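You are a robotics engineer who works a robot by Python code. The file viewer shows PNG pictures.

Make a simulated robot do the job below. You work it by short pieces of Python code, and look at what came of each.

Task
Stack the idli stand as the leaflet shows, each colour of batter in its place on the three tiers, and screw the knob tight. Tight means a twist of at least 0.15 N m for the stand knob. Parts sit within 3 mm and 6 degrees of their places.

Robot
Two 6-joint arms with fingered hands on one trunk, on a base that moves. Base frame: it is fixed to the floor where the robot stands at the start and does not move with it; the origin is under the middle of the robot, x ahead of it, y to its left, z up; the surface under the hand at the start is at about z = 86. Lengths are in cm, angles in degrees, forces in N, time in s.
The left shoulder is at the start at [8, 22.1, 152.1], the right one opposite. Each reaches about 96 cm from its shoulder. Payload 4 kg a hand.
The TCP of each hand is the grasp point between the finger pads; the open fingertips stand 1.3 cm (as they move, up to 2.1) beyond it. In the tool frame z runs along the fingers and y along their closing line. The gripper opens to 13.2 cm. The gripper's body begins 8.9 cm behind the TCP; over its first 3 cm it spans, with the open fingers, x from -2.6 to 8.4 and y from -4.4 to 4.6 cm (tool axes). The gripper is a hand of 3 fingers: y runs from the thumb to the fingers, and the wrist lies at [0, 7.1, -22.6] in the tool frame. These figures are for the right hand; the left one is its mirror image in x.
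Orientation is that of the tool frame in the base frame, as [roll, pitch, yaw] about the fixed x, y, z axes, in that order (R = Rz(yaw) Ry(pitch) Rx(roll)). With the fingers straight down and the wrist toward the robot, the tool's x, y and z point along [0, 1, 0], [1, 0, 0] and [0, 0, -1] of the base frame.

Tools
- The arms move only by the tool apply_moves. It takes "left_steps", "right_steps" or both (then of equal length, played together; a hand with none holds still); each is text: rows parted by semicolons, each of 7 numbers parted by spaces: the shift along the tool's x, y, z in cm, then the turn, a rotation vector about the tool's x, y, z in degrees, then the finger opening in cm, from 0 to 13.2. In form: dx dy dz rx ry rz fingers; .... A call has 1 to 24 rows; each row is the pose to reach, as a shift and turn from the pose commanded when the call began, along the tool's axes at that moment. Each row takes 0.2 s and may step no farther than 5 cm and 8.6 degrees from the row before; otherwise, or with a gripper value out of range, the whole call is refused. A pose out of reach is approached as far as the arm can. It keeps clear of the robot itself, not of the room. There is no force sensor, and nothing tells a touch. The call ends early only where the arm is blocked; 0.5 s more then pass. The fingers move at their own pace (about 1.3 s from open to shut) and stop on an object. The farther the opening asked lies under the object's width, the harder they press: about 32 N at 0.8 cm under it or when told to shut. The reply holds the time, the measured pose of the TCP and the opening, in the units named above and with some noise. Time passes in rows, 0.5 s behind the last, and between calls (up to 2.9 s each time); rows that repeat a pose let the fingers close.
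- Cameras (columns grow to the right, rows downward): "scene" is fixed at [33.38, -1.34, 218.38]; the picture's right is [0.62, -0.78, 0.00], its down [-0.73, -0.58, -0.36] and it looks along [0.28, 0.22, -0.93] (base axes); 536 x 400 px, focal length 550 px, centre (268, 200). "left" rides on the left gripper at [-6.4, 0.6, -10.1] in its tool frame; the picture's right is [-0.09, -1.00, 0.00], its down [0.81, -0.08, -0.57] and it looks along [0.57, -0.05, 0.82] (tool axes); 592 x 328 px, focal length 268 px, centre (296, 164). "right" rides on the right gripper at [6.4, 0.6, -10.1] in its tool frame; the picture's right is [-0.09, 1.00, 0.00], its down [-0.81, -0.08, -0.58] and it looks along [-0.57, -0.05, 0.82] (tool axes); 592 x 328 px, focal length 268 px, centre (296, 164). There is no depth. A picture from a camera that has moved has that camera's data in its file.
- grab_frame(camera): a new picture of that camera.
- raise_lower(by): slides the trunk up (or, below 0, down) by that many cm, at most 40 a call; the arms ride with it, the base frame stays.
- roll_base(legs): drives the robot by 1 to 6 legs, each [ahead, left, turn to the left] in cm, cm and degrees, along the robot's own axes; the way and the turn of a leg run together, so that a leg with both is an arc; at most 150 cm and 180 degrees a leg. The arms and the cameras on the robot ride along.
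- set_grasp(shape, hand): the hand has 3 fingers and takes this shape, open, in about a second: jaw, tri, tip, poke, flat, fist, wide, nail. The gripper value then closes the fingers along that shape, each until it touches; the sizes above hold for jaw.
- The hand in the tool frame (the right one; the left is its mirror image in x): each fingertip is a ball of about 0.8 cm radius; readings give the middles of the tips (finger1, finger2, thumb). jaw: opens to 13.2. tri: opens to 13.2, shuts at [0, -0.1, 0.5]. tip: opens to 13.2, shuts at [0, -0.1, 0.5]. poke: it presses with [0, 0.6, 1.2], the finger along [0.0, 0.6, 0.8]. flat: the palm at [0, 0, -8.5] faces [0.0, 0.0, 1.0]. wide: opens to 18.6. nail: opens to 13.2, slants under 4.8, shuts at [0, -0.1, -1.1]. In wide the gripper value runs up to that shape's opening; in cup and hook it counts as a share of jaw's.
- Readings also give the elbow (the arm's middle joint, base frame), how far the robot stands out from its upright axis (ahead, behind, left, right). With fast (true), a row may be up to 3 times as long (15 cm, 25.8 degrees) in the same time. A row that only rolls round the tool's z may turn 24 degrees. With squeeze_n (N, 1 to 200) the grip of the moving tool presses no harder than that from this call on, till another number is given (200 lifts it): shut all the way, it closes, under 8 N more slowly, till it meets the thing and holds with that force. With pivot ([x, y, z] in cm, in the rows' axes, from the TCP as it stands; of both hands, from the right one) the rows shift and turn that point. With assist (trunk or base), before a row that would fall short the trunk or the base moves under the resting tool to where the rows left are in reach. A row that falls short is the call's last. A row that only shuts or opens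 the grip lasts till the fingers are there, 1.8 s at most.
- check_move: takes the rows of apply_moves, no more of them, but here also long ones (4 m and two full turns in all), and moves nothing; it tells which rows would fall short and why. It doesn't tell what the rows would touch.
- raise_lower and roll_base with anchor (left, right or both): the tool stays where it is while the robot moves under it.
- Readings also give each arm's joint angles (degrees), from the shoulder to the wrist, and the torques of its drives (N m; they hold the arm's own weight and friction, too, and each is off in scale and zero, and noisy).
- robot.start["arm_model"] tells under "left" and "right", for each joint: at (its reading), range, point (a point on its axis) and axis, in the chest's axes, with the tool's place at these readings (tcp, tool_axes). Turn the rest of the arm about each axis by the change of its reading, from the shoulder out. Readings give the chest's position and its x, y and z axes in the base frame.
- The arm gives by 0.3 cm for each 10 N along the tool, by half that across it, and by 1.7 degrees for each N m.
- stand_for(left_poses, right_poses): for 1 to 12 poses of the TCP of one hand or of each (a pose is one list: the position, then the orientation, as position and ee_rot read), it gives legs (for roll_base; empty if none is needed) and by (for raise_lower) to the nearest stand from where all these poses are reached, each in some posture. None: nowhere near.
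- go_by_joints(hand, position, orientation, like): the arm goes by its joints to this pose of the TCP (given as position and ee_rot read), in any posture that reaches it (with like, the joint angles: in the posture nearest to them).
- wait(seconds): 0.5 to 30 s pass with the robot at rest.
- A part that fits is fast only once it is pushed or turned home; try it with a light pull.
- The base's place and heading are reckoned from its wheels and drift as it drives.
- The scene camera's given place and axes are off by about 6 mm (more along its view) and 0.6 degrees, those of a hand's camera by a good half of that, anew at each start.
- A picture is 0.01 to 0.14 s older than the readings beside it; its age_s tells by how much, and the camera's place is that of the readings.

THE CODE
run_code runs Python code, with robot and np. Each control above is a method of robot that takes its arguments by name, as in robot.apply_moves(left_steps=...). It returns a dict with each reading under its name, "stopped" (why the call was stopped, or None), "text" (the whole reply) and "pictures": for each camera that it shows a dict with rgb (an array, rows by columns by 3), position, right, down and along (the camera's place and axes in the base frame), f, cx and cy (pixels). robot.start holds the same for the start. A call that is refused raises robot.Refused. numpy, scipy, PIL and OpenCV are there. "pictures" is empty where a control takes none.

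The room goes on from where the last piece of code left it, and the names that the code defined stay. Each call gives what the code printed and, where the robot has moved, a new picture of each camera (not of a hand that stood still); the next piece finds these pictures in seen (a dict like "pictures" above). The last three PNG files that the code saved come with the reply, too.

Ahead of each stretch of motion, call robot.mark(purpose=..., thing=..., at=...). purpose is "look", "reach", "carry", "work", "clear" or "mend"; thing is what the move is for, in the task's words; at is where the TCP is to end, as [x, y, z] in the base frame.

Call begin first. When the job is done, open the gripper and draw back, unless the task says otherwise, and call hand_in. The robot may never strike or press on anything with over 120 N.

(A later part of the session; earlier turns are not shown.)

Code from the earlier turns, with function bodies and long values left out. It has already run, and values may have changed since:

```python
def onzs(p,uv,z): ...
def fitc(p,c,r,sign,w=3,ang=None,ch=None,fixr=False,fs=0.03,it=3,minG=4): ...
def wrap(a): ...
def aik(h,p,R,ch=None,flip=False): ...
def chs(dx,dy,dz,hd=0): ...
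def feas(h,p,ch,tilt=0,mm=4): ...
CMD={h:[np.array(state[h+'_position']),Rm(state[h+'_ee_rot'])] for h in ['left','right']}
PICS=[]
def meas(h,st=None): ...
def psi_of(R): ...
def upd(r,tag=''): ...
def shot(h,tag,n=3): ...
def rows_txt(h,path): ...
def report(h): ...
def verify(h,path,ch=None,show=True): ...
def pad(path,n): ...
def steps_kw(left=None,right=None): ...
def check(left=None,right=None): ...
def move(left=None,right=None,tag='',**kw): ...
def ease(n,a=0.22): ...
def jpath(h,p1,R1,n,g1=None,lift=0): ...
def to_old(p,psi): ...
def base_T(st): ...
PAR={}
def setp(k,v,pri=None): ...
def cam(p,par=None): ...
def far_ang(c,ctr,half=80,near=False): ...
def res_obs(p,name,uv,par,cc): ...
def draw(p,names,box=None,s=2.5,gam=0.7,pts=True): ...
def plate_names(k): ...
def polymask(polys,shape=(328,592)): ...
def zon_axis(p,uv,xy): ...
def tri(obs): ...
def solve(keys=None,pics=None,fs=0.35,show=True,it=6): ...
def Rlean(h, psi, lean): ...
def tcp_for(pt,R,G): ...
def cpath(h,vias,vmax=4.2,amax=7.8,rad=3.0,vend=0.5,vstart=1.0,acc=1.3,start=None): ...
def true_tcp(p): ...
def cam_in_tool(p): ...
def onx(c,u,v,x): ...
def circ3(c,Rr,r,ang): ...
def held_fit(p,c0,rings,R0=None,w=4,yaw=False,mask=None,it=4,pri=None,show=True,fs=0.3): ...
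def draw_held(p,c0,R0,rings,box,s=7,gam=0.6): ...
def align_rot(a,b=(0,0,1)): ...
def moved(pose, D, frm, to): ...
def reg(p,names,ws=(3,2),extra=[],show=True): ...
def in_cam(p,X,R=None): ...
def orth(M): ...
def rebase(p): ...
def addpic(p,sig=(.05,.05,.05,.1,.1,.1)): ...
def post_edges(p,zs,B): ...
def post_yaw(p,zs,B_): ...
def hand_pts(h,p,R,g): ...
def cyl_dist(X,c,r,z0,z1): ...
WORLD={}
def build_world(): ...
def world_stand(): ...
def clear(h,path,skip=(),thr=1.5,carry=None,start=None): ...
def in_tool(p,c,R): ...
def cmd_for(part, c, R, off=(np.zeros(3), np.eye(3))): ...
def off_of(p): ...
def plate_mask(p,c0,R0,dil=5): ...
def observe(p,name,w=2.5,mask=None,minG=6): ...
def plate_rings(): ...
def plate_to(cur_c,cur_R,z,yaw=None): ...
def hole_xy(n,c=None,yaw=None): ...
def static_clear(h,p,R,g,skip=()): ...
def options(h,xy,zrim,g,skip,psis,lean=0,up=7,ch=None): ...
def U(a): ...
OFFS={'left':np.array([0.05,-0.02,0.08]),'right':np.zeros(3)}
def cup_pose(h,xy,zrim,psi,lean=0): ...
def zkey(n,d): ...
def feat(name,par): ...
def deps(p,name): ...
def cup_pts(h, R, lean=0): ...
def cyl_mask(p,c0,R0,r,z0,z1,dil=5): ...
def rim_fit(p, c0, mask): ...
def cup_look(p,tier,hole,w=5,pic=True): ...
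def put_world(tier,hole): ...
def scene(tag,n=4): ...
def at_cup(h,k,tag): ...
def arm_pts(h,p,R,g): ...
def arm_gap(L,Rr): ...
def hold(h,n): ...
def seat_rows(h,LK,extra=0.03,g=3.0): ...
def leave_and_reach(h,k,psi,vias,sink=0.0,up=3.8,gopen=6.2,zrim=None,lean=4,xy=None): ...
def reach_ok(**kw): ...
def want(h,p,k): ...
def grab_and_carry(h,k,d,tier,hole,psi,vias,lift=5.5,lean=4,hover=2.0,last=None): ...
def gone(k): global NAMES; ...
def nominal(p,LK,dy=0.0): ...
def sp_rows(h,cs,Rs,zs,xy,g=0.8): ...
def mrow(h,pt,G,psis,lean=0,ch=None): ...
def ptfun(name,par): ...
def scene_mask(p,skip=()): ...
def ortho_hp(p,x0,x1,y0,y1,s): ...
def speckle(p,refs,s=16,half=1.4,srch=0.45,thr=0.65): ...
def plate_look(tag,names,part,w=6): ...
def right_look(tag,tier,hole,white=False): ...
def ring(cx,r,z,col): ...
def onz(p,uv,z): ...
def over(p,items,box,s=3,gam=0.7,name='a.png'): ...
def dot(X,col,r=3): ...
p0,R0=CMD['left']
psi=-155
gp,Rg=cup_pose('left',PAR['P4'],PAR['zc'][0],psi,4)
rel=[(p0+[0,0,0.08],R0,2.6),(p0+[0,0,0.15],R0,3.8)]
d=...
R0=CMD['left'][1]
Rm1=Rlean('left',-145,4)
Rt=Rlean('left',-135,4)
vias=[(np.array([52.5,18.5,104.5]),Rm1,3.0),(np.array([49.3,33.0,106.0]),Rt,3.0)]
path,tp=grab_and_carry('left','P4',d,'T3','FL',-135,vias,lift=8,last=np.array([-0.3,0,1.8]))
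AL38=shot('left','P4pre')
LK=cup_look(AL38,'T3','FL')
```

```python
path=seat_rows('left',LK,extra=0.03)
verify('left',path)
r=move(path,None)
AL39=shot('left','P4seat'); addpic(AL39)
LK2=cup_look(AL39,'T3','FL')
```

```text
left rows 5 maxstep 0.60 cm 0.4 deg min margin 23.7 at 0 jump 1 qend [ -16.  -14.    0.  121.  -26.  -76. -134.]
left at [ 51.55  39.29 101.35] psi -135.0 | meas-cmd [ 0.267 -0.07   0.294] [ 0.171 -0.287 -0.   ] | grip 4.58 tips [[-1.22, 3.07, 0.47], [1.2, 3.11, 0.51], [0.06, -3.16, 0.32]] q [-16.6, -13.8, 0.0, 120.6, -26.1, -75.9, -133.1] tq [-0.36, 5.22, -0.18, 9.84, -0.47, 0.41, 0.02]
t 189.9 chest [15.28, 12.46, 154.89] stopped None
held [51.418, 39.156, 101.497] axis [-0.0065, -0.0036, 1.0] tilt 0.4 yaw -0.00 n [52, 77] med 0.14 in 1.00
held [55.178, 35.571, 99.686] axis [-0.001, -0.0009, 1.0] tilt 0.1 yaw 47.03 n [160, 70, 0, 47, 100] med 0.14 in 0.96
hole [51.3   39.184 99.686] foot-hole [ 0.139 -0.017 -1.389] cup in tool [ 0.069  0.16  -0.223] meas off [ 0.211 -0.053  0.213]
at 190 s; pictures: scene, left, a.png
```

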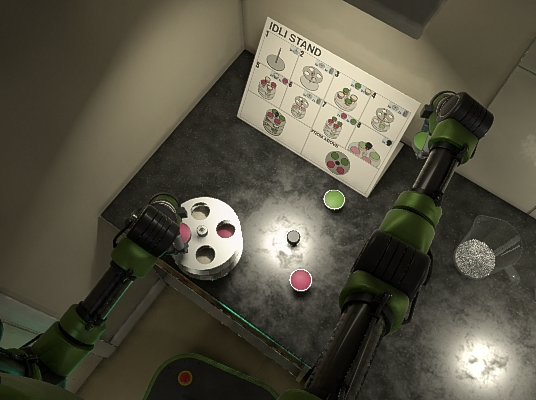

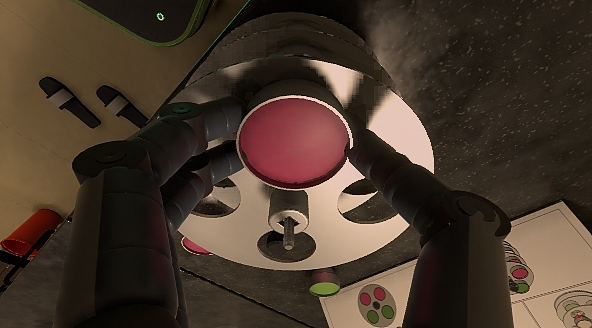

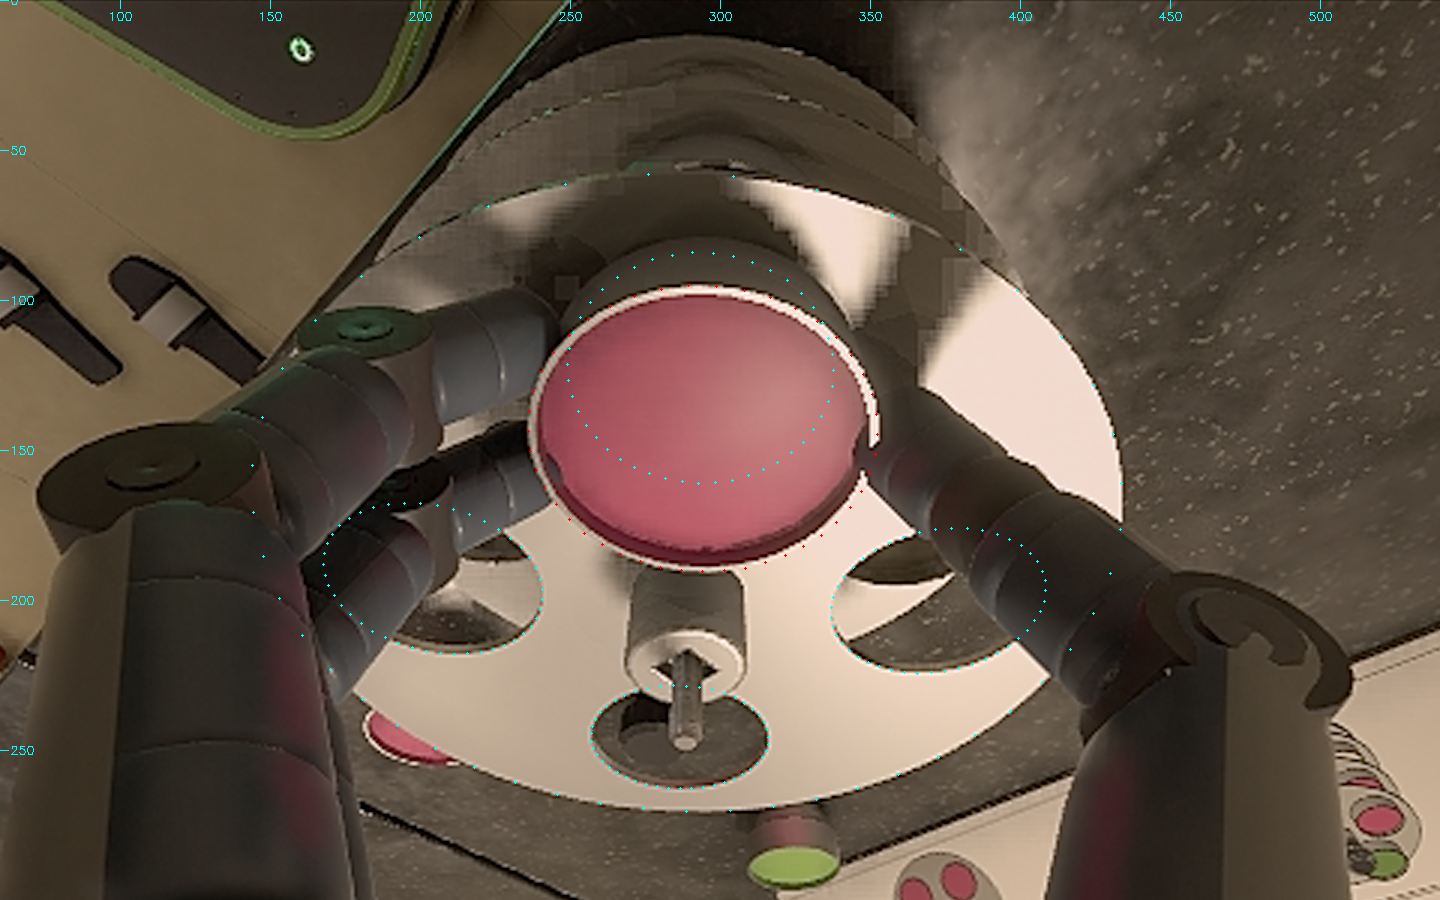

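```python
PAR['zT3'][0]=99.6; PAR['T3'][2]=47.0
put_world('T3','FL'); WORLD['T3']=(np.array([55.19,35.6]),8.7,99.4,99.6); WORLD['T3hub']=(np.array([55.19,35.6]),1.15,99.6,101.5)
sk=['T3','T2','T2BL','T2BR','T2FL','T2FR','S3on','post']
def opt(ho,psis,have):
    for x in have: WORLD['tmp'+x]=(hole_xy(x,PAR['T3'],47.0),2.67,99.6,101.37)
    print(ho,'with',have); options('right',hole_xy(ho,PAR['T3'],47.0),101.37,6.0,sk,psis,4,4)
    for x in have: WORLD.pop('tmp'+x)
opt('BL',range(-110,-39,10),[])
opt('BR',range(-120,-49,10),[])
opt('BR',range(-120,-79,5),['BL'])
opt('BR',range(-120,-79,5),['BL','FR'])
opt('FR',range(-110,-34,10),['BL'])
opt('FR',range(-70,-34,5),['BL','BR'])
opt('BL',range(-70,-34,5),['BR'])
for q in PICS:
    if q.get('hand')=='right' and 'cmd' in q:
        R=q['cmd'][1]; print(q['tag'],np.round(q['cmd'][0],2),'psi %.1f'%np.degrees(np.arctan2(R[1,1],R[0,1])),np.round(off_of(q)[0],2) if 'd_right'+q['tag'] in PAR else '')
```

```text
BL with []
-110:T3hub -0.8 m9/7 | -100:T3hub -0.3 m20/18 | -90:T3hub 0.4 m31/28 | -80:T3hub 1.1 m38/33 | -70:T3hub 1.8 m33/28 | -60:T3hub 2.5 m28/23 | -50:T3FL 2.4 m23/18 | -40:T3FL 1.7 m17/12
BR with []
-120:T3hub 3.9 m3/1 | -110:T3hub 3.2 m14/12 | -100:T3hub 2.6 m25/22 | -90:T3hub 1.9 m35/31 | -80:T3hub 1.2 m32/27 | -70:T3hub 0.5 m26/21 | -60:T3hub -0.2 m21/16 | -50:T3hub -0.8 m15/10
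BR with ['BL']
-120:tmpBL 1.0 m3/1 | -115:tmpBL 0.6 m9/7 | -110:tmpBL 0.3 m14/12 | -105:tmpBL 0.1 m20/17 | -100:tmpBL -0.1 m25/22 | -95:tmpBL -0.2 m30/27 | -90:tmpBL -0.3 m35/31 | -85:tmpBL -0.3 m34/29 | -80:tmpBL -0.3 m32/27
BR with ['BL', 'FR']
-120:tmpBL 1.0 m3/1 | -115:tmpBL 0.6 m9/7 | -110:tmpBL 0.3 m14/12 | -105:tmpBL 0.1 m20/17 | -100:tmpBL -0.1 m25/22 | -95:tmpBL -0.2 m30/27 | -90:tmpBL -0.3 m35/31 | -85:tmpBL -0.3 m34/29 | -80:tmpBL -0.3 m32/27
FR with ['BL']
-110:T3hub 0.0 m6/4 | -100:T3FL -0.1 m17/15 | -90:T3FL -0.3 m28/25 | -80:T3FL -0.3 m34/28 | -70:T3FL 0.0 m28/23 | -60:T3FL 0.6 m23/18 | -50:T3FL 1.2 m17/12 | -40:T3FL 2.0 m11/6
FR with ['BL', 'BR']
-70:T3FL 0.0 m28/23 | -65:T3FL 0.3 m25/20 | -60:T3FL 0.6 m23/18 | -55:T3FL 0.9 m20/15 | -50:tmpBR 1.1 m17/12 | -45:tmpBR 0.7 m14/9 | -40:tmpBR 0.4 m11/6 | -35:tmpBR 0.1 m8/4
BL with ['BR']
-70:tmpBR -0.3 m33/28 | -65:tmpBR -0.3 m30/25 | -60:tmpBR -0.1 m28/23 | -55:tmpBR 0.1 m25/20 | -50:tmpBR 0.3 m23/18 | -45:tmpBR 0.6 m20/15 | -40:tmpBR 1.0 m17/12 | -35:T3FL 1.3 m15/10
pre-roll [ 50.86 -34.4  104.  ] psi -113.0 
view1 [ 72.74  -7.26 104.07] psi -97.3 [ 0.02 -0.07  0.07]
atG3 [72.64  4.81 89.28] psi -121.0 [0.11 0.07 0.07]
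G3pre [58.74 39.46 93.22] psi -58.0 [-0.02 -0.01 -0.29]
G3seat [58.69 39.7  91.69] psi -58.0 [ 0.22 -0.08 -0.17]
atW3 [72.04 12.95 89.27] psi -114.0 [ 0.16 -0.01  0.02]
W3pre [58.98 32.02 93.32] psi -116.0 [ 0.16 -0.07 -0.06]
W3seat [58.98 32.15 91.49] psi -116.0 [ 0.1  -0.04 -0.11]
atW2 [80.19  9.37 89.27] psi -85.0 [ 0.31 -0.14  0.14]
W2pre [51.45 31.87 98.29] psi -54.0 [ 0.06 -0.11 -0.25]
W2seat [51.4  31.99 96.45] psi -54.0 [ 0.12 -0.07 -0.22]
atW1 [91.67  6.54 89.17] psi -143.0 [ 0.19  0.   -0.  ]
W1pre [58.79 39.57 98.34] psi -58.0 [ 0.21 -0.04 -0.24]
W1seat [58.53 39.73 96.45] psi -58.0 [ 0.15 -0.07 -0.08]
atP1 [77.4  21.13 89.17] psi -112.0 [0.09 0.02 0.03]
P1pre [58.96 32.08 98.21] psi -115.0 [ 0.12  0.02 -0.13]
P1seat [58.94 32.19 96.28] psi -115.0 [ 0.14  0.05 -0.09]
atS3 [85.92  7.65 88.52] psi -100.0 [0.19 0.01 0.  ]
S3over [ 55.09  35.76 106.67] psi -84.0 [ 0.01  0.   -0.1 ]
20 [ 55.16  35.92 103.11] psi -84.0 [ 0.11 -0.07 -0.12]
21 [55.16 35.92 98.99] psi -84.0 [ 0.2  -0.05 -0.16]
22 [ 99.02   5.53 112.22] psi -150.0 [ 0.03 -0.01  0.07]
23 [99.02  5.53 95.22] psi -150.0 [0.08 0.03 0.11]
24 [100.64   7.5   89.13] psi -150.0 [ 0.29 -0.11  0.03]
at 190 s; pictures: none, as the robot has not moved
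```

```python
p0,R0=CMD['left']; p0=p0+[-0.08,0,0]
rel=[(p0,R0,5.5),(p0,R0,6.2)]
parkL=np.array([50.5,54.0,105.0]); RparkL=Rlean('left',-130,4)
pathL=rel+cpath('left',[(p0+[0,0,3.6],R0,6.2,2.0),(parkL,RparkL,6.2)],start=rel[-1],rad=2.0)
verify('left',pathL); clear('left',pathL[1:],thr=4,start=pathL[1])
OFFS['right']=np.array([0.12,-0.04,-0.1])
tp,Rt=cup_pose('right',hole_xy('BL',PAR['T3'],47.0),99.6+1.77+2.0,-65,4)
pr,Rr=CMD['right']
pathR=cpath('right',[(np.array([91,9,108.8]),Rlean('right',-133,4),3.0),(tp+[2.2,0,2.3],Rt,3.0),(tp,Rt,3.0,1.5)],rad=4,vmax=4.0,acc=1.0)
verify('right',pathR); clear('right',pathR,carry=(5.05,cup_pts('right',Rr)),thr=3.0)
arm_gap(pathL,pathR); print(len(pathL),len(pathR),tp); reach_ok(left=pad(pathL,len(pathR)),right=pathR)
```

```text
left rows 10 maxstep 3.74 cm 1.3 deg min margin 15.9 at 9 jump 7 qend [  11.   -8.    0.  122.  -12.  -76. -156.]
  clearance {'T3': (0.08, 0), 'T3FL': (0.47, 0), 'wall': (2.73, 8), 'T2FL': (3.6, 0), 'T3hub': (3.93, 0), 'T2FR': (3.93, 0)}
right rows 18 maxstep 3.89 cm 6.6 deg min margin 20.7 at 0 jump 10 qend [-34.  24.   0.  78.  37. -87. 120.]
  clearance {'T3': (0.62, 17), 'T3hub': (1.5, 17), 'T3FL': (2.13, 17), 'post': (2.14, 17), 'leaflet': (2.15, 0), 'S3on': (2.35, 17), 'stud': (2.36, 17)}
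  arm gap 8.4 at 17
10 18 [ 58.689  39.575 103.259]
at 190 s; pictures: scene
```

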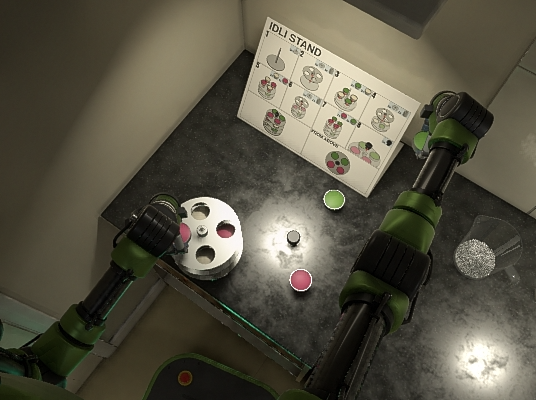

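```python
parkL=np.array([50.0,52.8,105.0])
pathL=rel+cpath('left',[(p0+[0,0,3.6],R0,6.2,2.0),(parkL,RparkL,6.2)],start=rel[-1],rad=2.0)
clear('left',pathL[1:],thr=4,start=pathL[1]); arm_gap(pathL,pathR)
robot.mark(purpose="carry", thing="green cup (third tier, back left)", at=[float(tp[0]),float(tp[1]),float(tp[2]-2)])
r=move(pad(pathL,len(pathR)),pathR); put_world('T3','FL')
AR25,LK=right_look('G1pre','T3','BL')
```

```text
clearance {'T3': (0.08, 0), 'T3FL': (0.47, 0), 'T2FL': (3.6, 0), 'wall': (3.9, 7), 'T3hub': (3.93, 0), 'T2FR': (3.93, 0)}
  arm gap 8.2 at 17
left at [ 50.17  52.71 105.02] psi -130.0 | meas-cmd [ 0.17 -0.09  0.02] [0.141 0.012 0.007] | grip 6.17 tips [[-1.15, 3.84, 0.46], [1.19, 3.92, 0.5], [0.04, -4.03, 0.41]] q [8.4, -9.7, 0.0, 123.5, -14.1, -76.0, -153.8] tq [-0.87, 6.12, 0.04, 10.01, -0.26, 0.31, 0.05]
right at [ 58.95  39.5  102.95] psi -65.1 | meas-cmd [ 0.261 -0.075 -0.309] [-0.235 -0.44  -0.073] | grip 4.62 tips [[1.13, 3.07, 0.48], [-1.23, 3.15, 0.43], [0.08, -3.21, 0.4]] q [-33.8, 24.4, 0.0, 77.4, 37.0, -86.7, 118.6] tq [1.61, 15.24, -0.5, 3.62, 0.38, 0.19, 0.21]
t 194.6 chest [14.95, 12.74, 154.93] stopped None
held [58.884, 39.326, 103.109] axis [-0.0265, -0.0218, 0.9994] tilt 2.0 yaw -0.04 n [72, 56] med 0.30 in 0.74
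held [55.21, 35.622, 99.641] axis [-0.0185, 0.0199, 0.9996] tilt 1.6 yaw 47.48 n [141, 20, 37, 0] med 0.20 in 0.83
hole [58.793 39.528 99.63 ] foot-hole [ 0.176 -0.132  0.281] cup in tool [-0.156  0.107 -0.113] meas off [ 0.284 -0.09  -0.274]
nominal foot-hole [ 0.266 -0.171  0.378]
using fit
at 195 s; pictures: scene, right, left, a.png
```

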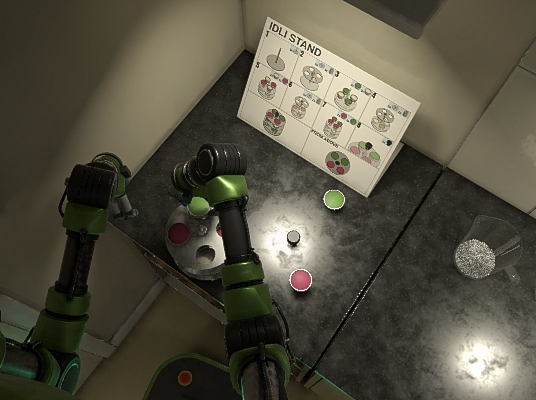

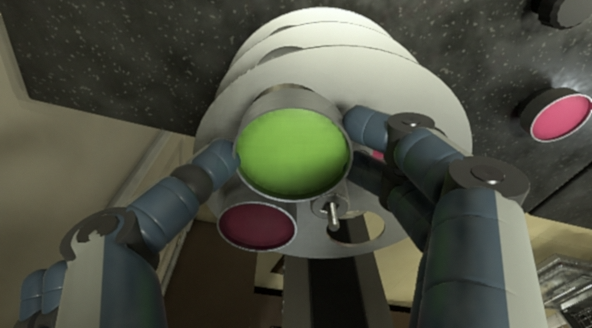

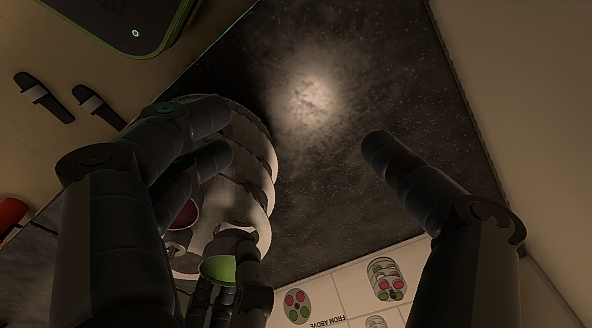

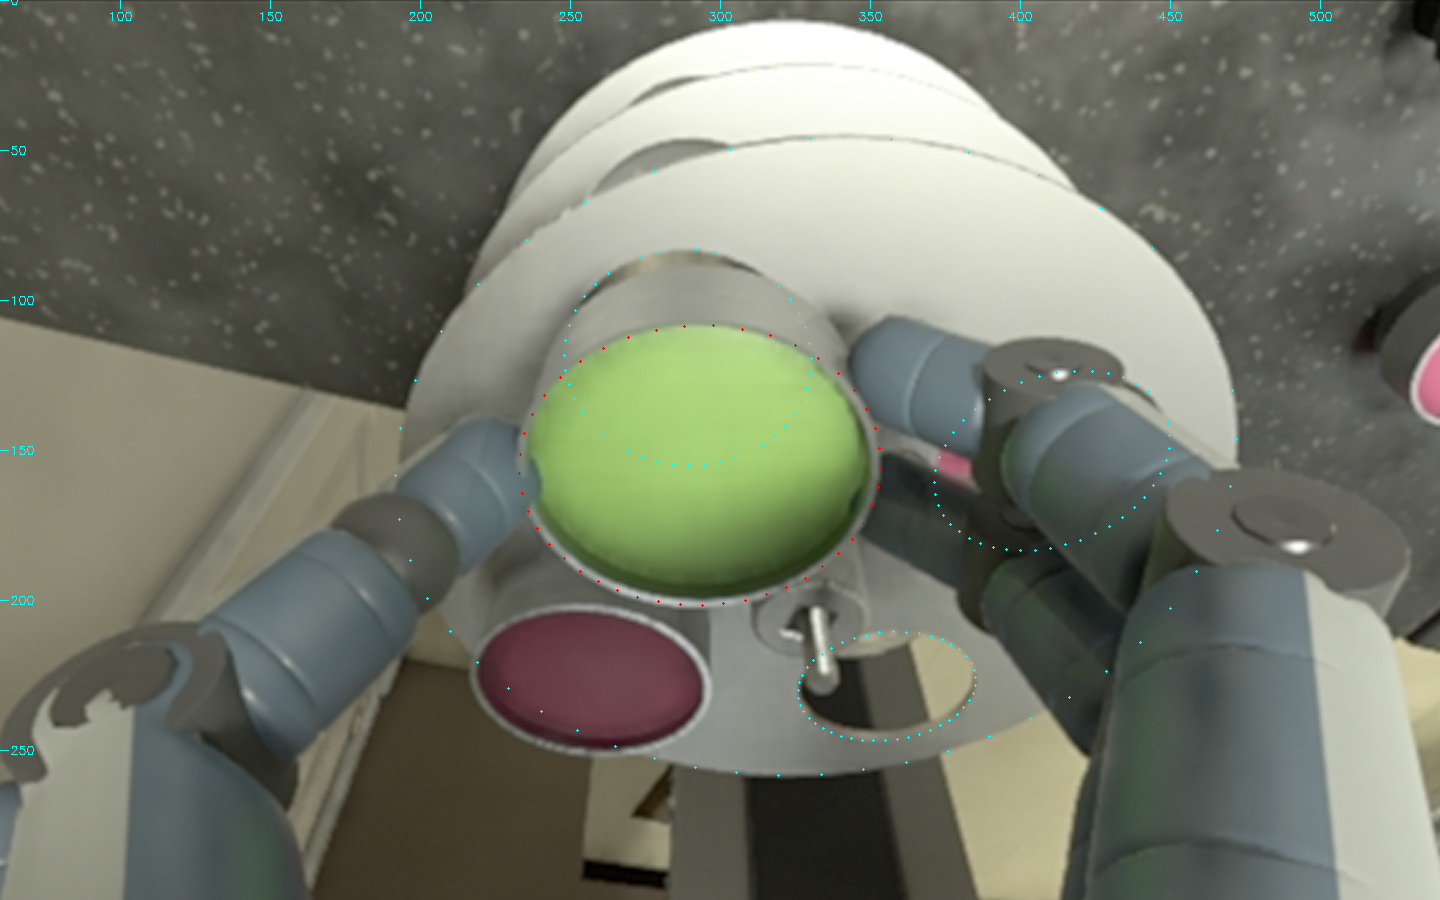

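```python
N=nominal(AR25,LK,0.02)
N=(N[0]+[-0.04,0.02,0],)+tuple(N[1:])
path=seat_rows('right',N,extra=-0.1)
print([np.round(x[0],2) for x in path], CMD['right'][0])
verify('right',path)
r=move(None,path)
AR26,LK2=right_look('G1seat','T3','BL')
```

```text
nominal foot-hole [ 0.266 -0.171  0.378]
[array([ 58.43,  39.75, 103.18]), array([ 58.44,  39.75, 102.93]), array([ 58.44,  39.74, 102.53]), array([ 58.45,  39.74, 101.93]), array([ 58.45,  39.73, 101.35])] [ 58.689  39.575 103.259]
right rows 5 maxstep 0.60 cm 0.6 deg min margin 28.0 at 0 jump 1 qend [-34.  24.   0.  75.  37. -85. 118.]
right at [ 58.63  39.65 101.16] psi -65.1 | meas-cmd [ 0.176 -0.079 -0.187] [-0.137 -0.561 -0.142] | grip 4.64 tips [[1.13, 3.07, 0.48], [-1.23, 3.15, 0.43], [0.08, -3.21, 0.4]] q [-34.4, 23.9, 0.0, 75.2, 36.4, -84.0, 117.2] tq [0.77, 13.5, -0.61, 3.75, 0.26, 0.17, 0.35]
t 196.0 chest [14.94, 12.73, 154.93] stopped None
held [58.541, 39.477, 101.314] axis [-0.0201, -0.0037, 0.9998] tilt 1.2 yaw -0.01 n [79, 57] med 0.30 in 0.69
held [55.097, 35.635, 99.692] axis [0.0055, 0.0388, 0.9992] tilt 2.2 yaw 47.09 n [134, 0, 49, 0] med 0.16 in 0.93
hole [58.704 39.515 99.522] foot-hole [-0.098 -0.026 -1.407] cup in tool [-0.132  0.11  -0.143] meas off [ 0.154 -0.103 -0.184]
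nominal foot-hole [ 0.018 -0.033 -1.334]
using fit
at 196 s; pictures: scene, right, a.png
```

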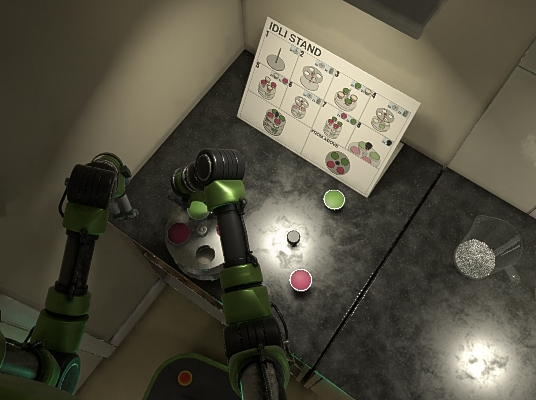

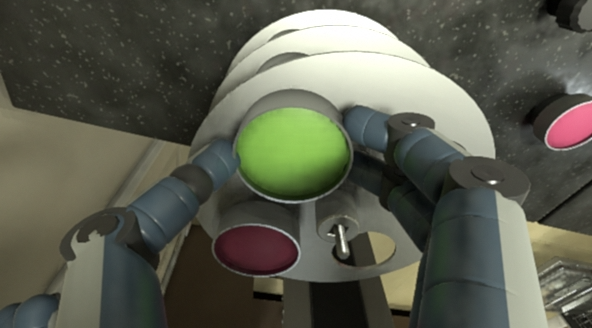

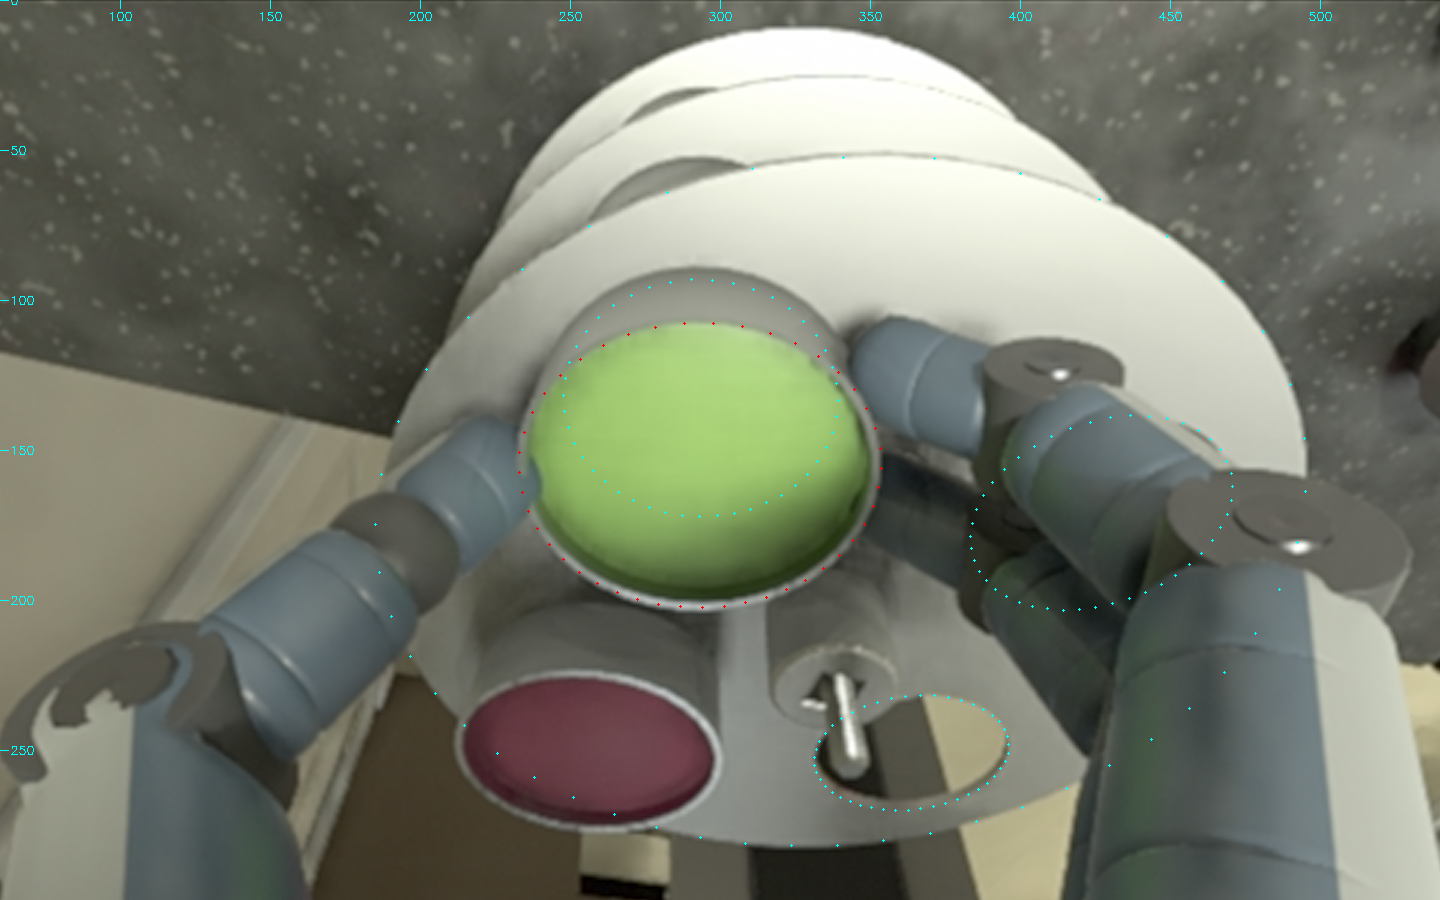

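```python
put_world('T3','BL')
OFFS['right']=np.array([0.15,-0.05,0.04])
Rg=Rlean('right',-75,4)
path,gp=leave_and_reach('right','P3',-75,[(np.array([62.0,34.0,106.0]),Rlean('right',-68,4),6.4),(np.array([63.0,16.0,103.0]),Rg,6.6)],sink=0.0,up=4.0)
arm_gap(None,path)
if reach_ok(right=path):
    robot.mark(purpose="reach", thing="pink cup", at=[float(x) for x in gp])
    r=move(None,path)
    AR27,d=at_cup('right','P3','atP3'); dw=want('right',AR27,'P3'); print(dw)
```

```text
right rows 18 maxstep 4.01 cm 1.6 deg min margin 13.1 at 10 jump 5 qend [ -3.   2.   0.  84.  40. -88.  93.]
  clearance {'T3BL': (0.19, 0), 'T3': (0.39, 0), 'P3': (0.65, 16), 'table': (1.57, 16)}
  arm gap 7.4 at 1
right at [62.57 12.41 88.76] psi -74.7 | meas-cmd [ 0.294 -0.157 -0.416] [-0.211 -0.368  0.32 ] | grip 6.5 tips [[1.17, 4.01, 0.53], [-1.18, 4.0, 0.53], [0.02, -4.25, 0.32]] q [-3.3, 2.7, 0.0, 83.2, 39.9, -87.4, 92.4] tq [0.53, 8.66, -0.38, 3.44, 0.32, 0.08, 0.31]
t 201.7 chest [15.03, 12.63, 154.99] stopped None
held [62.405, 12.5, 89.338] axis [-0.0056, -0.0002, 1.0] tilt 0.3 yaw 0.01 n [114, 68] med 0.24 in 0.96
cup minus wanted [-0.095  0.137  0.301] model diff [-0.005  0.05  -0.089]
[-0.089  0.087  0.391]
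at 202 s; pictures: scene, right
```

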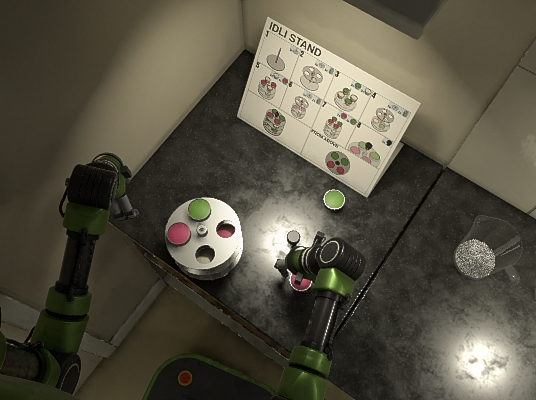

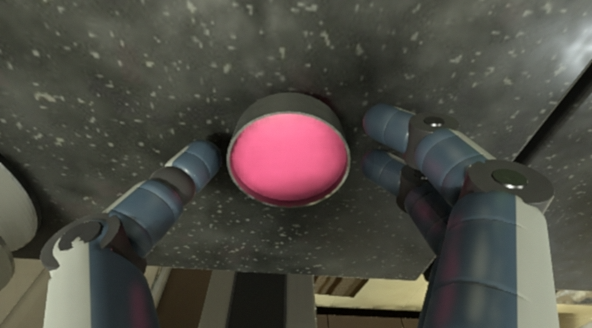

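```python
d=np.array([-0.1,0.12,0.36]); OFFS['right']=np.array([0.14,-0.07,-0.25])
vias=[(np.array([58.5,17.5,104.0]),Rlean('right',-70,4),3.0)]
path,tp=grab_and_carry('right','P3',d,'T3','FR',-54,vias,lift=7,last=np.array([0.6,-2.0,1.9]))
arm_gap(None,path); print(tp)
if reach_ok(right=path):
    robot.mark(purpose="carry", thing="pink cup (third tier, front right)", at=[float(tp[0]),float(tp[1]),float(tp[2]-2)])
    OKGO=True
else: OKGO=False
print(OKGO)
```

```text
right rows 16 maxstep 3.92 cm 4.5 deg min margin 10.9 at 9 jump 6 qend [-34.  10.   0.  98.  40. -99. 115.]
  clearance {'T3': (0.77, 11), 'table': (0.79, 0), 'T3hub': (1.63, 11), 'T3FL': (2.0, 11)}
  arm gap 9.8 at 15
[ 51.426  31.851 103.409]
True
at 202 s; pictures: scene
```

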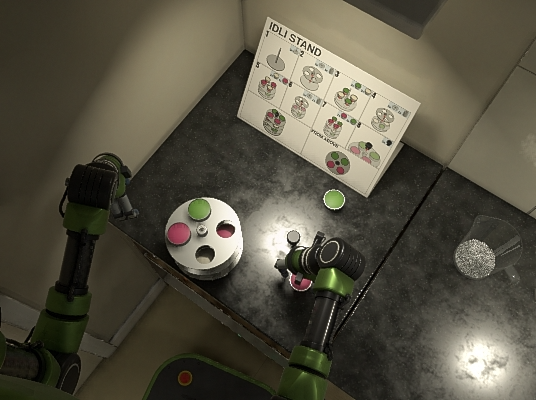

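```python
r=move(None,path,squeeze_n=8); gone('P3')
AR28,LK=right_look('P3pre','T3','FR')
```

```text
right at [ 51.47  31.75 103.19] psi -54.3 | meas-cmd [ 0.044 -0.101 -0.219] [-0.045 -0.279 -0.286] | grip 4.58 tips [[1.29, 3.11, 0.49], [-1.22, 3.06, 0.51], [-0.02, -3.06, 0.43]] q [-34.2, 9.9, 0.0, 98.3, 39.8, -98.0, 114.7] tq [1.58, 10.61, -0.55, 3.81, 0.41, 0.13, 0.23]
t 206.4 chest [15.01, 12.69, 154.95] stopped None
held [51.807, 31.757, 103.594] axis [-0.0196, 0.0016, 0.9998] tilt 1.1 yaw -0.00 n [31, 59] med 0.18 in 0.81
held [55.169, 35.651, 99.645] axis [0.0025, 0.0479, 0.9988] tilt 2.7 yaw 46.70 n [22, 12, 42] med 0.10 in 0.96
hole [51.537 31.796 99.839] foot-hole [ 0.333 -0.044  0.556] cup in tool [ 0.175  0.179 -0.409] meas off [ 0.112 -0.069 -0.212]
nominal foot-hole [ 0.097 -0.118  0.381]
using nominal
at 206 s; pictures: scene, right, a.png
```

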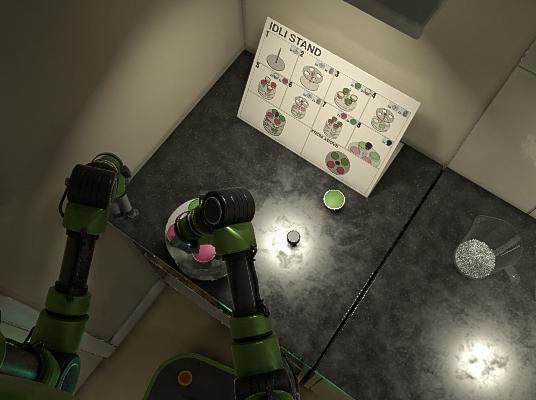

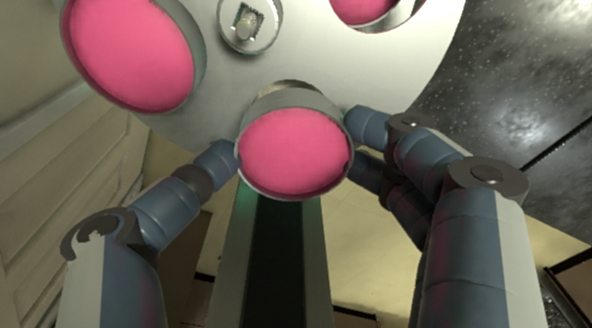

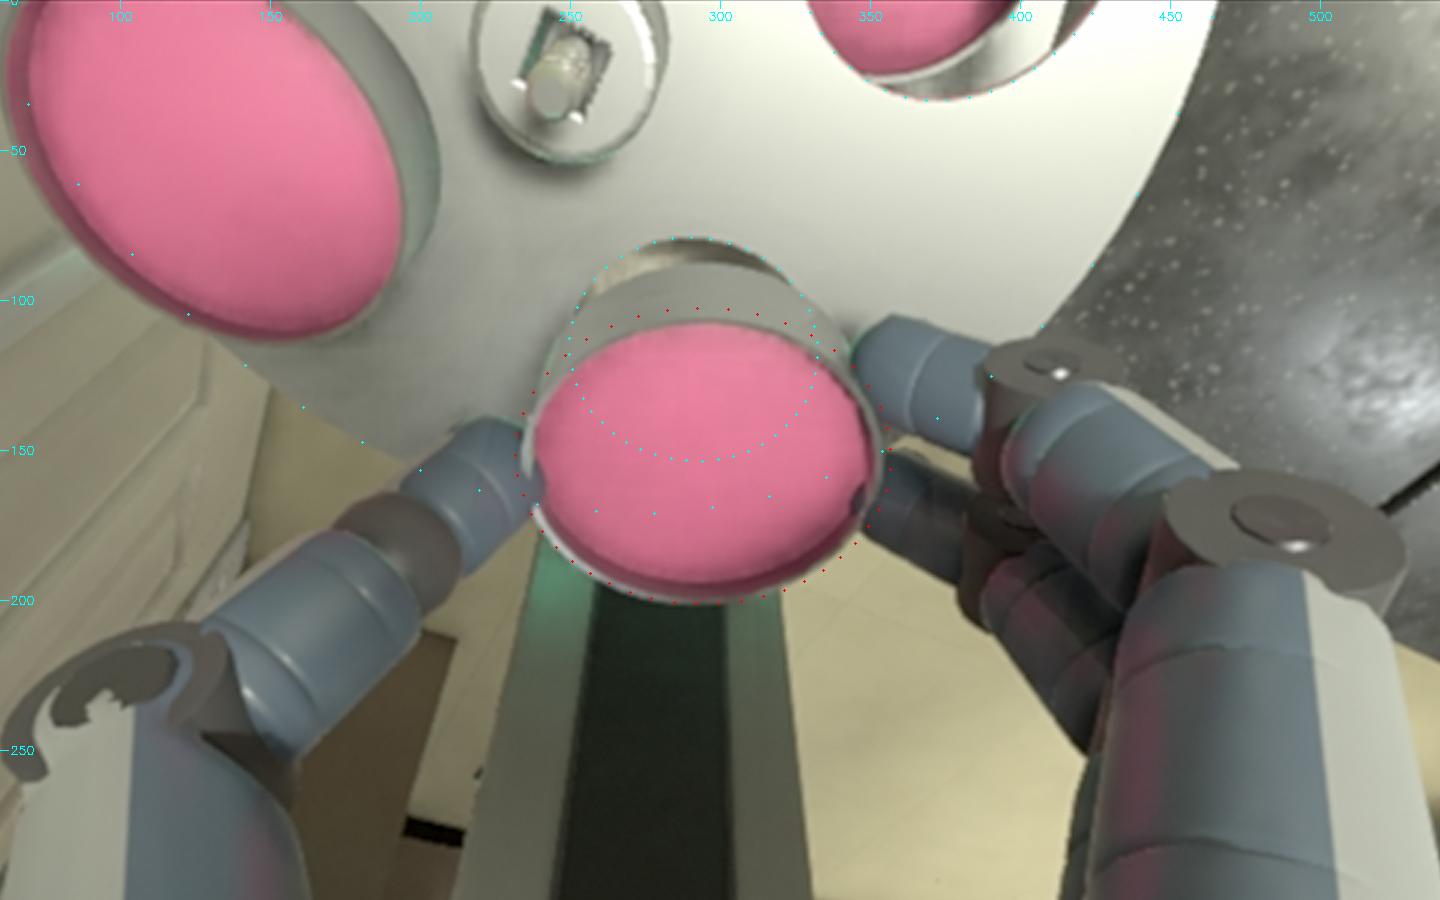

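```python
path=seat_rows('right',LK,extra=-0.15)
verify('right',path)
r=move(None,path)
AR29,LK2=right_look('P3seat','T3','FR')
```

```text
right rows 5 maxstep 0.63 cm 1.5 deg min margin 15.9 at 0 jump 1 qend [-35.  10.   0.  95.  39. -97. 114.]
right at [ 51.6   31.94 101.3 ] psi -54.2 | meas-cmd [ 0.268 -0.067 -0.143] [ 0.071 -0.493 -0.19 ] | grip 4.58 tips [[1.29, 3.11, 0.49], [-1.22, 3.06, 0.51], [-0.02, -3.06, 0.43]] q [-34.8, 10.1, 0.0, 94.9, 38.5, -96.0, 113.5] tq [1.72, 10.34, -0.72, 3.4, 0.21, 0.41, 0.19]
t 207.8 chest [15.0, 12.68, 154.95] stopped None
held [51.93, 31.753, 101.69] axis [-0.0033, -0.0494, 0.9988] tilt 2.8 yaw 0.02 n [38, 62] med 0.34 in 0.70
held [55.101, 35.563, 99.673] axis [-0.0353, -0.0196, 0.9992] tilt 2.3 yaw 48.60 n [26, 0, 45] med 0.09 in 0.96
hole [51.598 31.59  99.471] foot-hole [ 0.342  0.32  -0.977] cup in tool [ 0.187  0.31  -0.467] meas off [ 0.242 -0.142 -0.211]
nominal foot-hole [ 0.078  0.099 -1.212]
using nominal
at 208 s; pictures: scene, right, a.png
```

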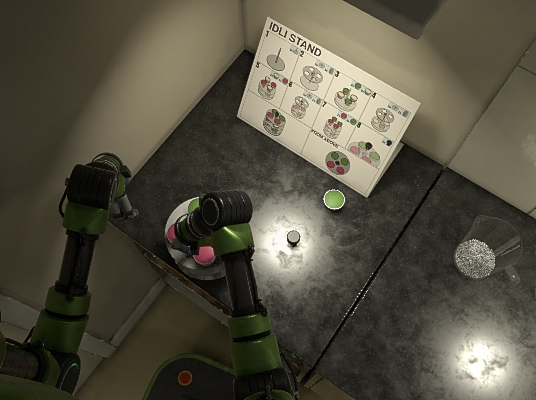

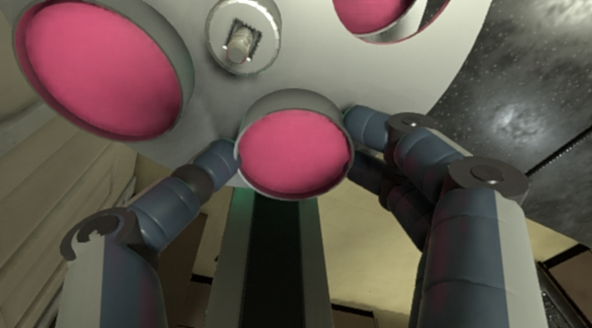

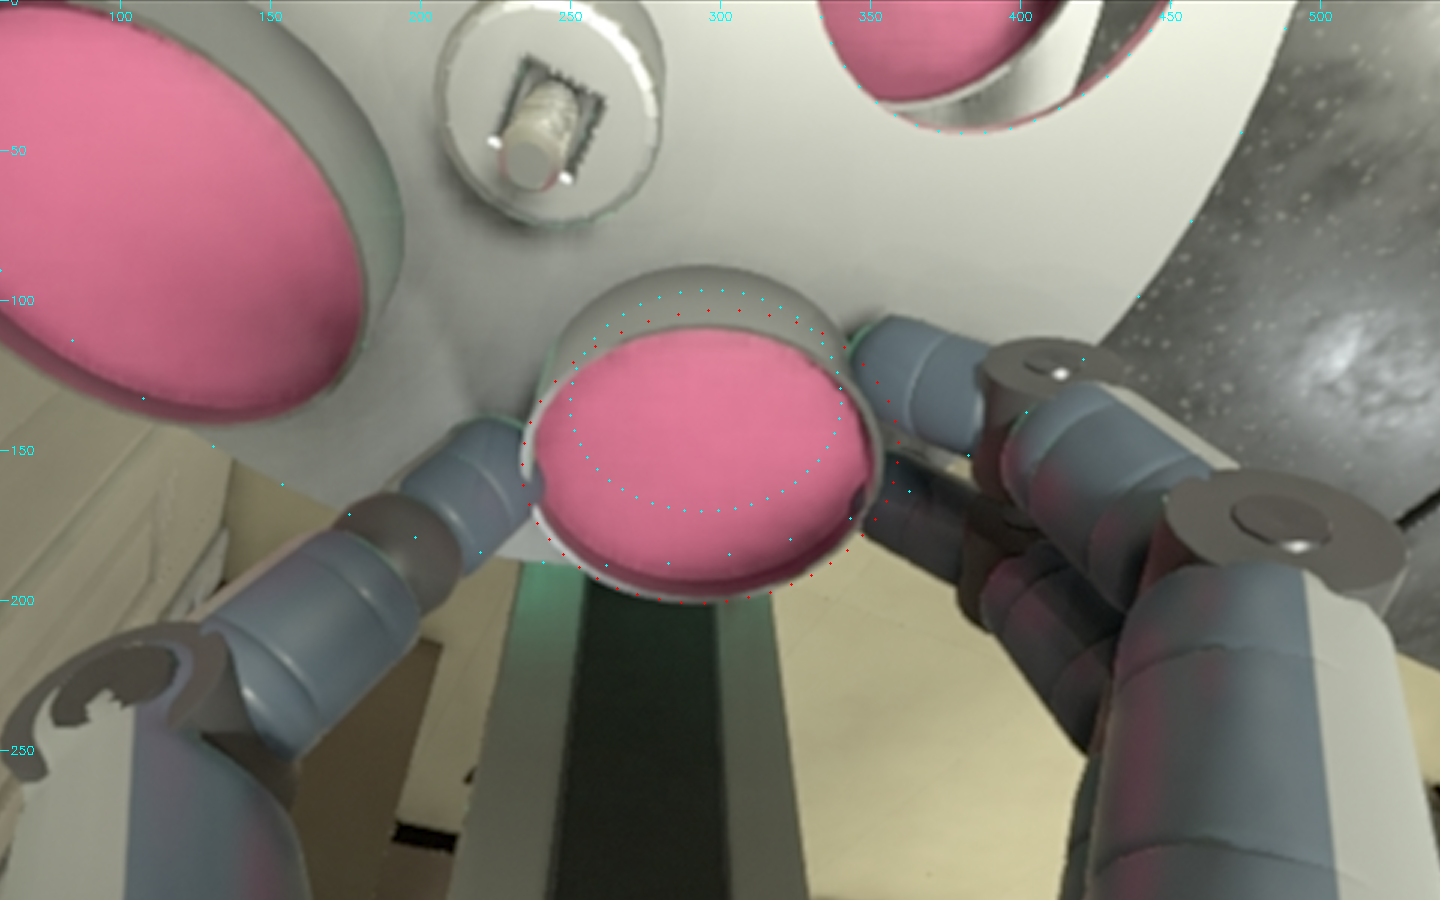

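```python
put_world('T3','FR')
OFFS['right']=np.array([0.2,-0.05,0.05])
Rg=Rlean('right',-126,4)
path,gp=leave_and_reach('right','G2',-126,[(np.array([60.0,27.0,105.8]),Rlean('right',-72,4),6.4),(np.array([81.0,19.0,99.0]),Rlean('right',-122,4),6.6)],sink=0.05,up=4.0,gopen=6.1)
arm_gap(None,path)
if reach_ok(right=path):
    robot.mark(purpose="reach", thing="green cup", at=[float(x) for x in gp])
    r=move(None,path)
    AR30,d=at_cup('right','G2','atG2'); dw=want('right',AR30,'G2'); print(dw)
```

```text
right rows 20 maxstep 4.00 cm 7.5 deg min margin 13.9 at 4 jump 9 qend [ -4.  35.   0.  37.  36. -45. 127.]
  clearance {'T3FR': (0.2, 0), 'T3': (0.4, 0), 'G2': (0.61, 18), 'T3FL': (0.91, 0), 'table': (1.56, 18)}
  arm gap 9.1 at 3
right at [84.41 18.24 88.91] psi -126.0 | meas-cmd [ 0.317 -0.046 -0.256] [-0.213 -0.463 -0.007] | grip 6.47 tips [[1.14, 4.01, 0.53], [-1.2, 3.99, 0.58], [-0.02, -4.12, 0.42]] q [-3.5, 35.6, 0.0, 34.8, 36.4, -43.0, 125.3] tq [0.47, 16.98, -0.56, 3.26, 0.22, 0.4, 0.31]
t 213.7 chest [14.99, 12.6, 155.06] stopped None
held [84.253, 18.289, 89.337] axis [-0.0026, -0.0013, 1.0] tilt 0.2 yaw 0.00 n [104, 108] med 0.21 in 0.98
cup minus wanted [-0.117  0.101  0.206] model diff [ 0.022  0.082 -0.09 ]
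[-0.139  0.019  0.296]
at 214 s; pictures: scene, right
```

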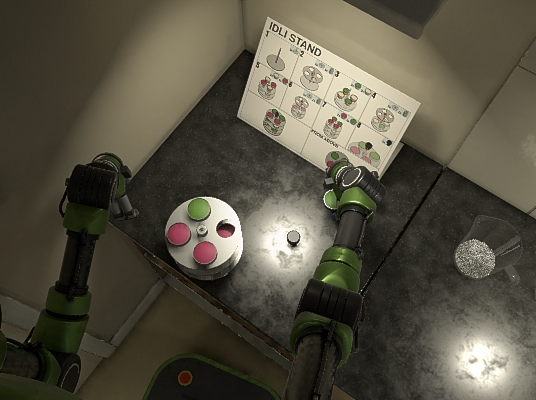

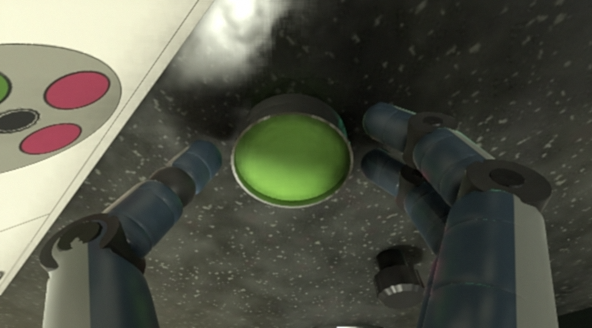

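```python
d=np.array([-0.13,0.06,0.26]); OFFS['right']=np.array([0.13,0.0,-0.18])
vias=[(np.array([74,22.5,104.0]),Rlean('right',-116,4),3.0)]
path,tp=grab_and_carry('right','G2',d,'T3','BR',-115,vias,lift=6,last=np.array([2.0,-1.5,2.0]))
arm_gap(None,path); print(tp, reach_ok(right=path))
```

```text
right rows 18 maxstep 3.75 cm 2.7 deg min margin 7.9 at 17 jump 10 qend [-32.   8.   0. 101.  15. -72. 164.]
  clearance {'table': (0.65, 0), 'T3': (0.7, 13), 'T3hub': (1.47, 13), 'T3BL': (1.66, 13)}
  arm gap 14.2 at 17
[ 58.991  32.016 103.339] True
at 214 s; pictures: scene
```

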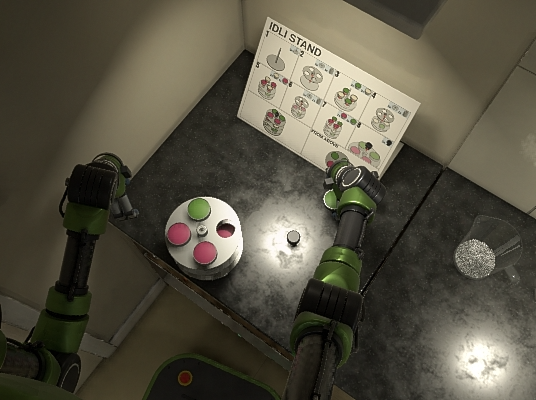

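```python
path,tp=grab_and_carry('right','G2',d,'T3','BR',-115,vias,lift=6,hover=2.25,last=np.array([2.0,-1.5,1.9]))
robot.mark(purpose="carry", thing="green cup (third tier, back right)", at=[float(tp[0]),float(tp[1]),float(tp[2]-2.2)])
r=move(None,path,squeeze_n=8); gone('G2')
AR31,LK=right_look('G2pre','T3','BR')
```

```text
right rows 18 maxstep 3.75 cm 2.7 deg min margin 7.8 at 17 jump 10 qend [-32.   9.   0. 101.  15. -72. 164.]
  clearance {'table': (0.65, 0), 'T3': (0.95, 13), 'T3hub': (1.55, 13), 'T3BL': (1.82, 13)}
right at [ 59.16  32.11 103.32] psi -114.8 | meas-cmd [ 0.169  0.094 -0.269] [-0.168 -0.363  0.2  ] | grip 4.63 tips [[1.21, 3.13, 0.51], [-1.14, 3.12, 0.53], [0.03, -3.15, 0.29]] q [-31.9, 8.3, 0.0, 100.7, 14.7, -71.5, 163.6] tq [0.66, 10.94, -0.58, 4.05, 0.13, 0.72, 0.3]
t 218.4 chest [14.89, 12.65, 154.9] stopped None
held [59.29, 31.74, 103.596] axis [-0.0025, -0.0757, 0.9971] tilt 4.3 yaw 0.01 n [30, 43] med 0.27 in 0.78
held [55.271, 35.796, 99.572] axis [-0.0281, 0.0244, 0.9993] tilt 2.1 yaw 49.70 n [89, 0] med 0.17 in 0.76
hole [59.311 32.371 99.769] foot-hole [-0.013 -0.388  0.636] cup in tool [ 0.203  0.235 -0.258] meas off [ 0.198  0.03  -0.238]
nominal foot-hole [-0.149 -0.458  0.604]
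using nominal
at 218 s; pictures: scene, right, a.png
```

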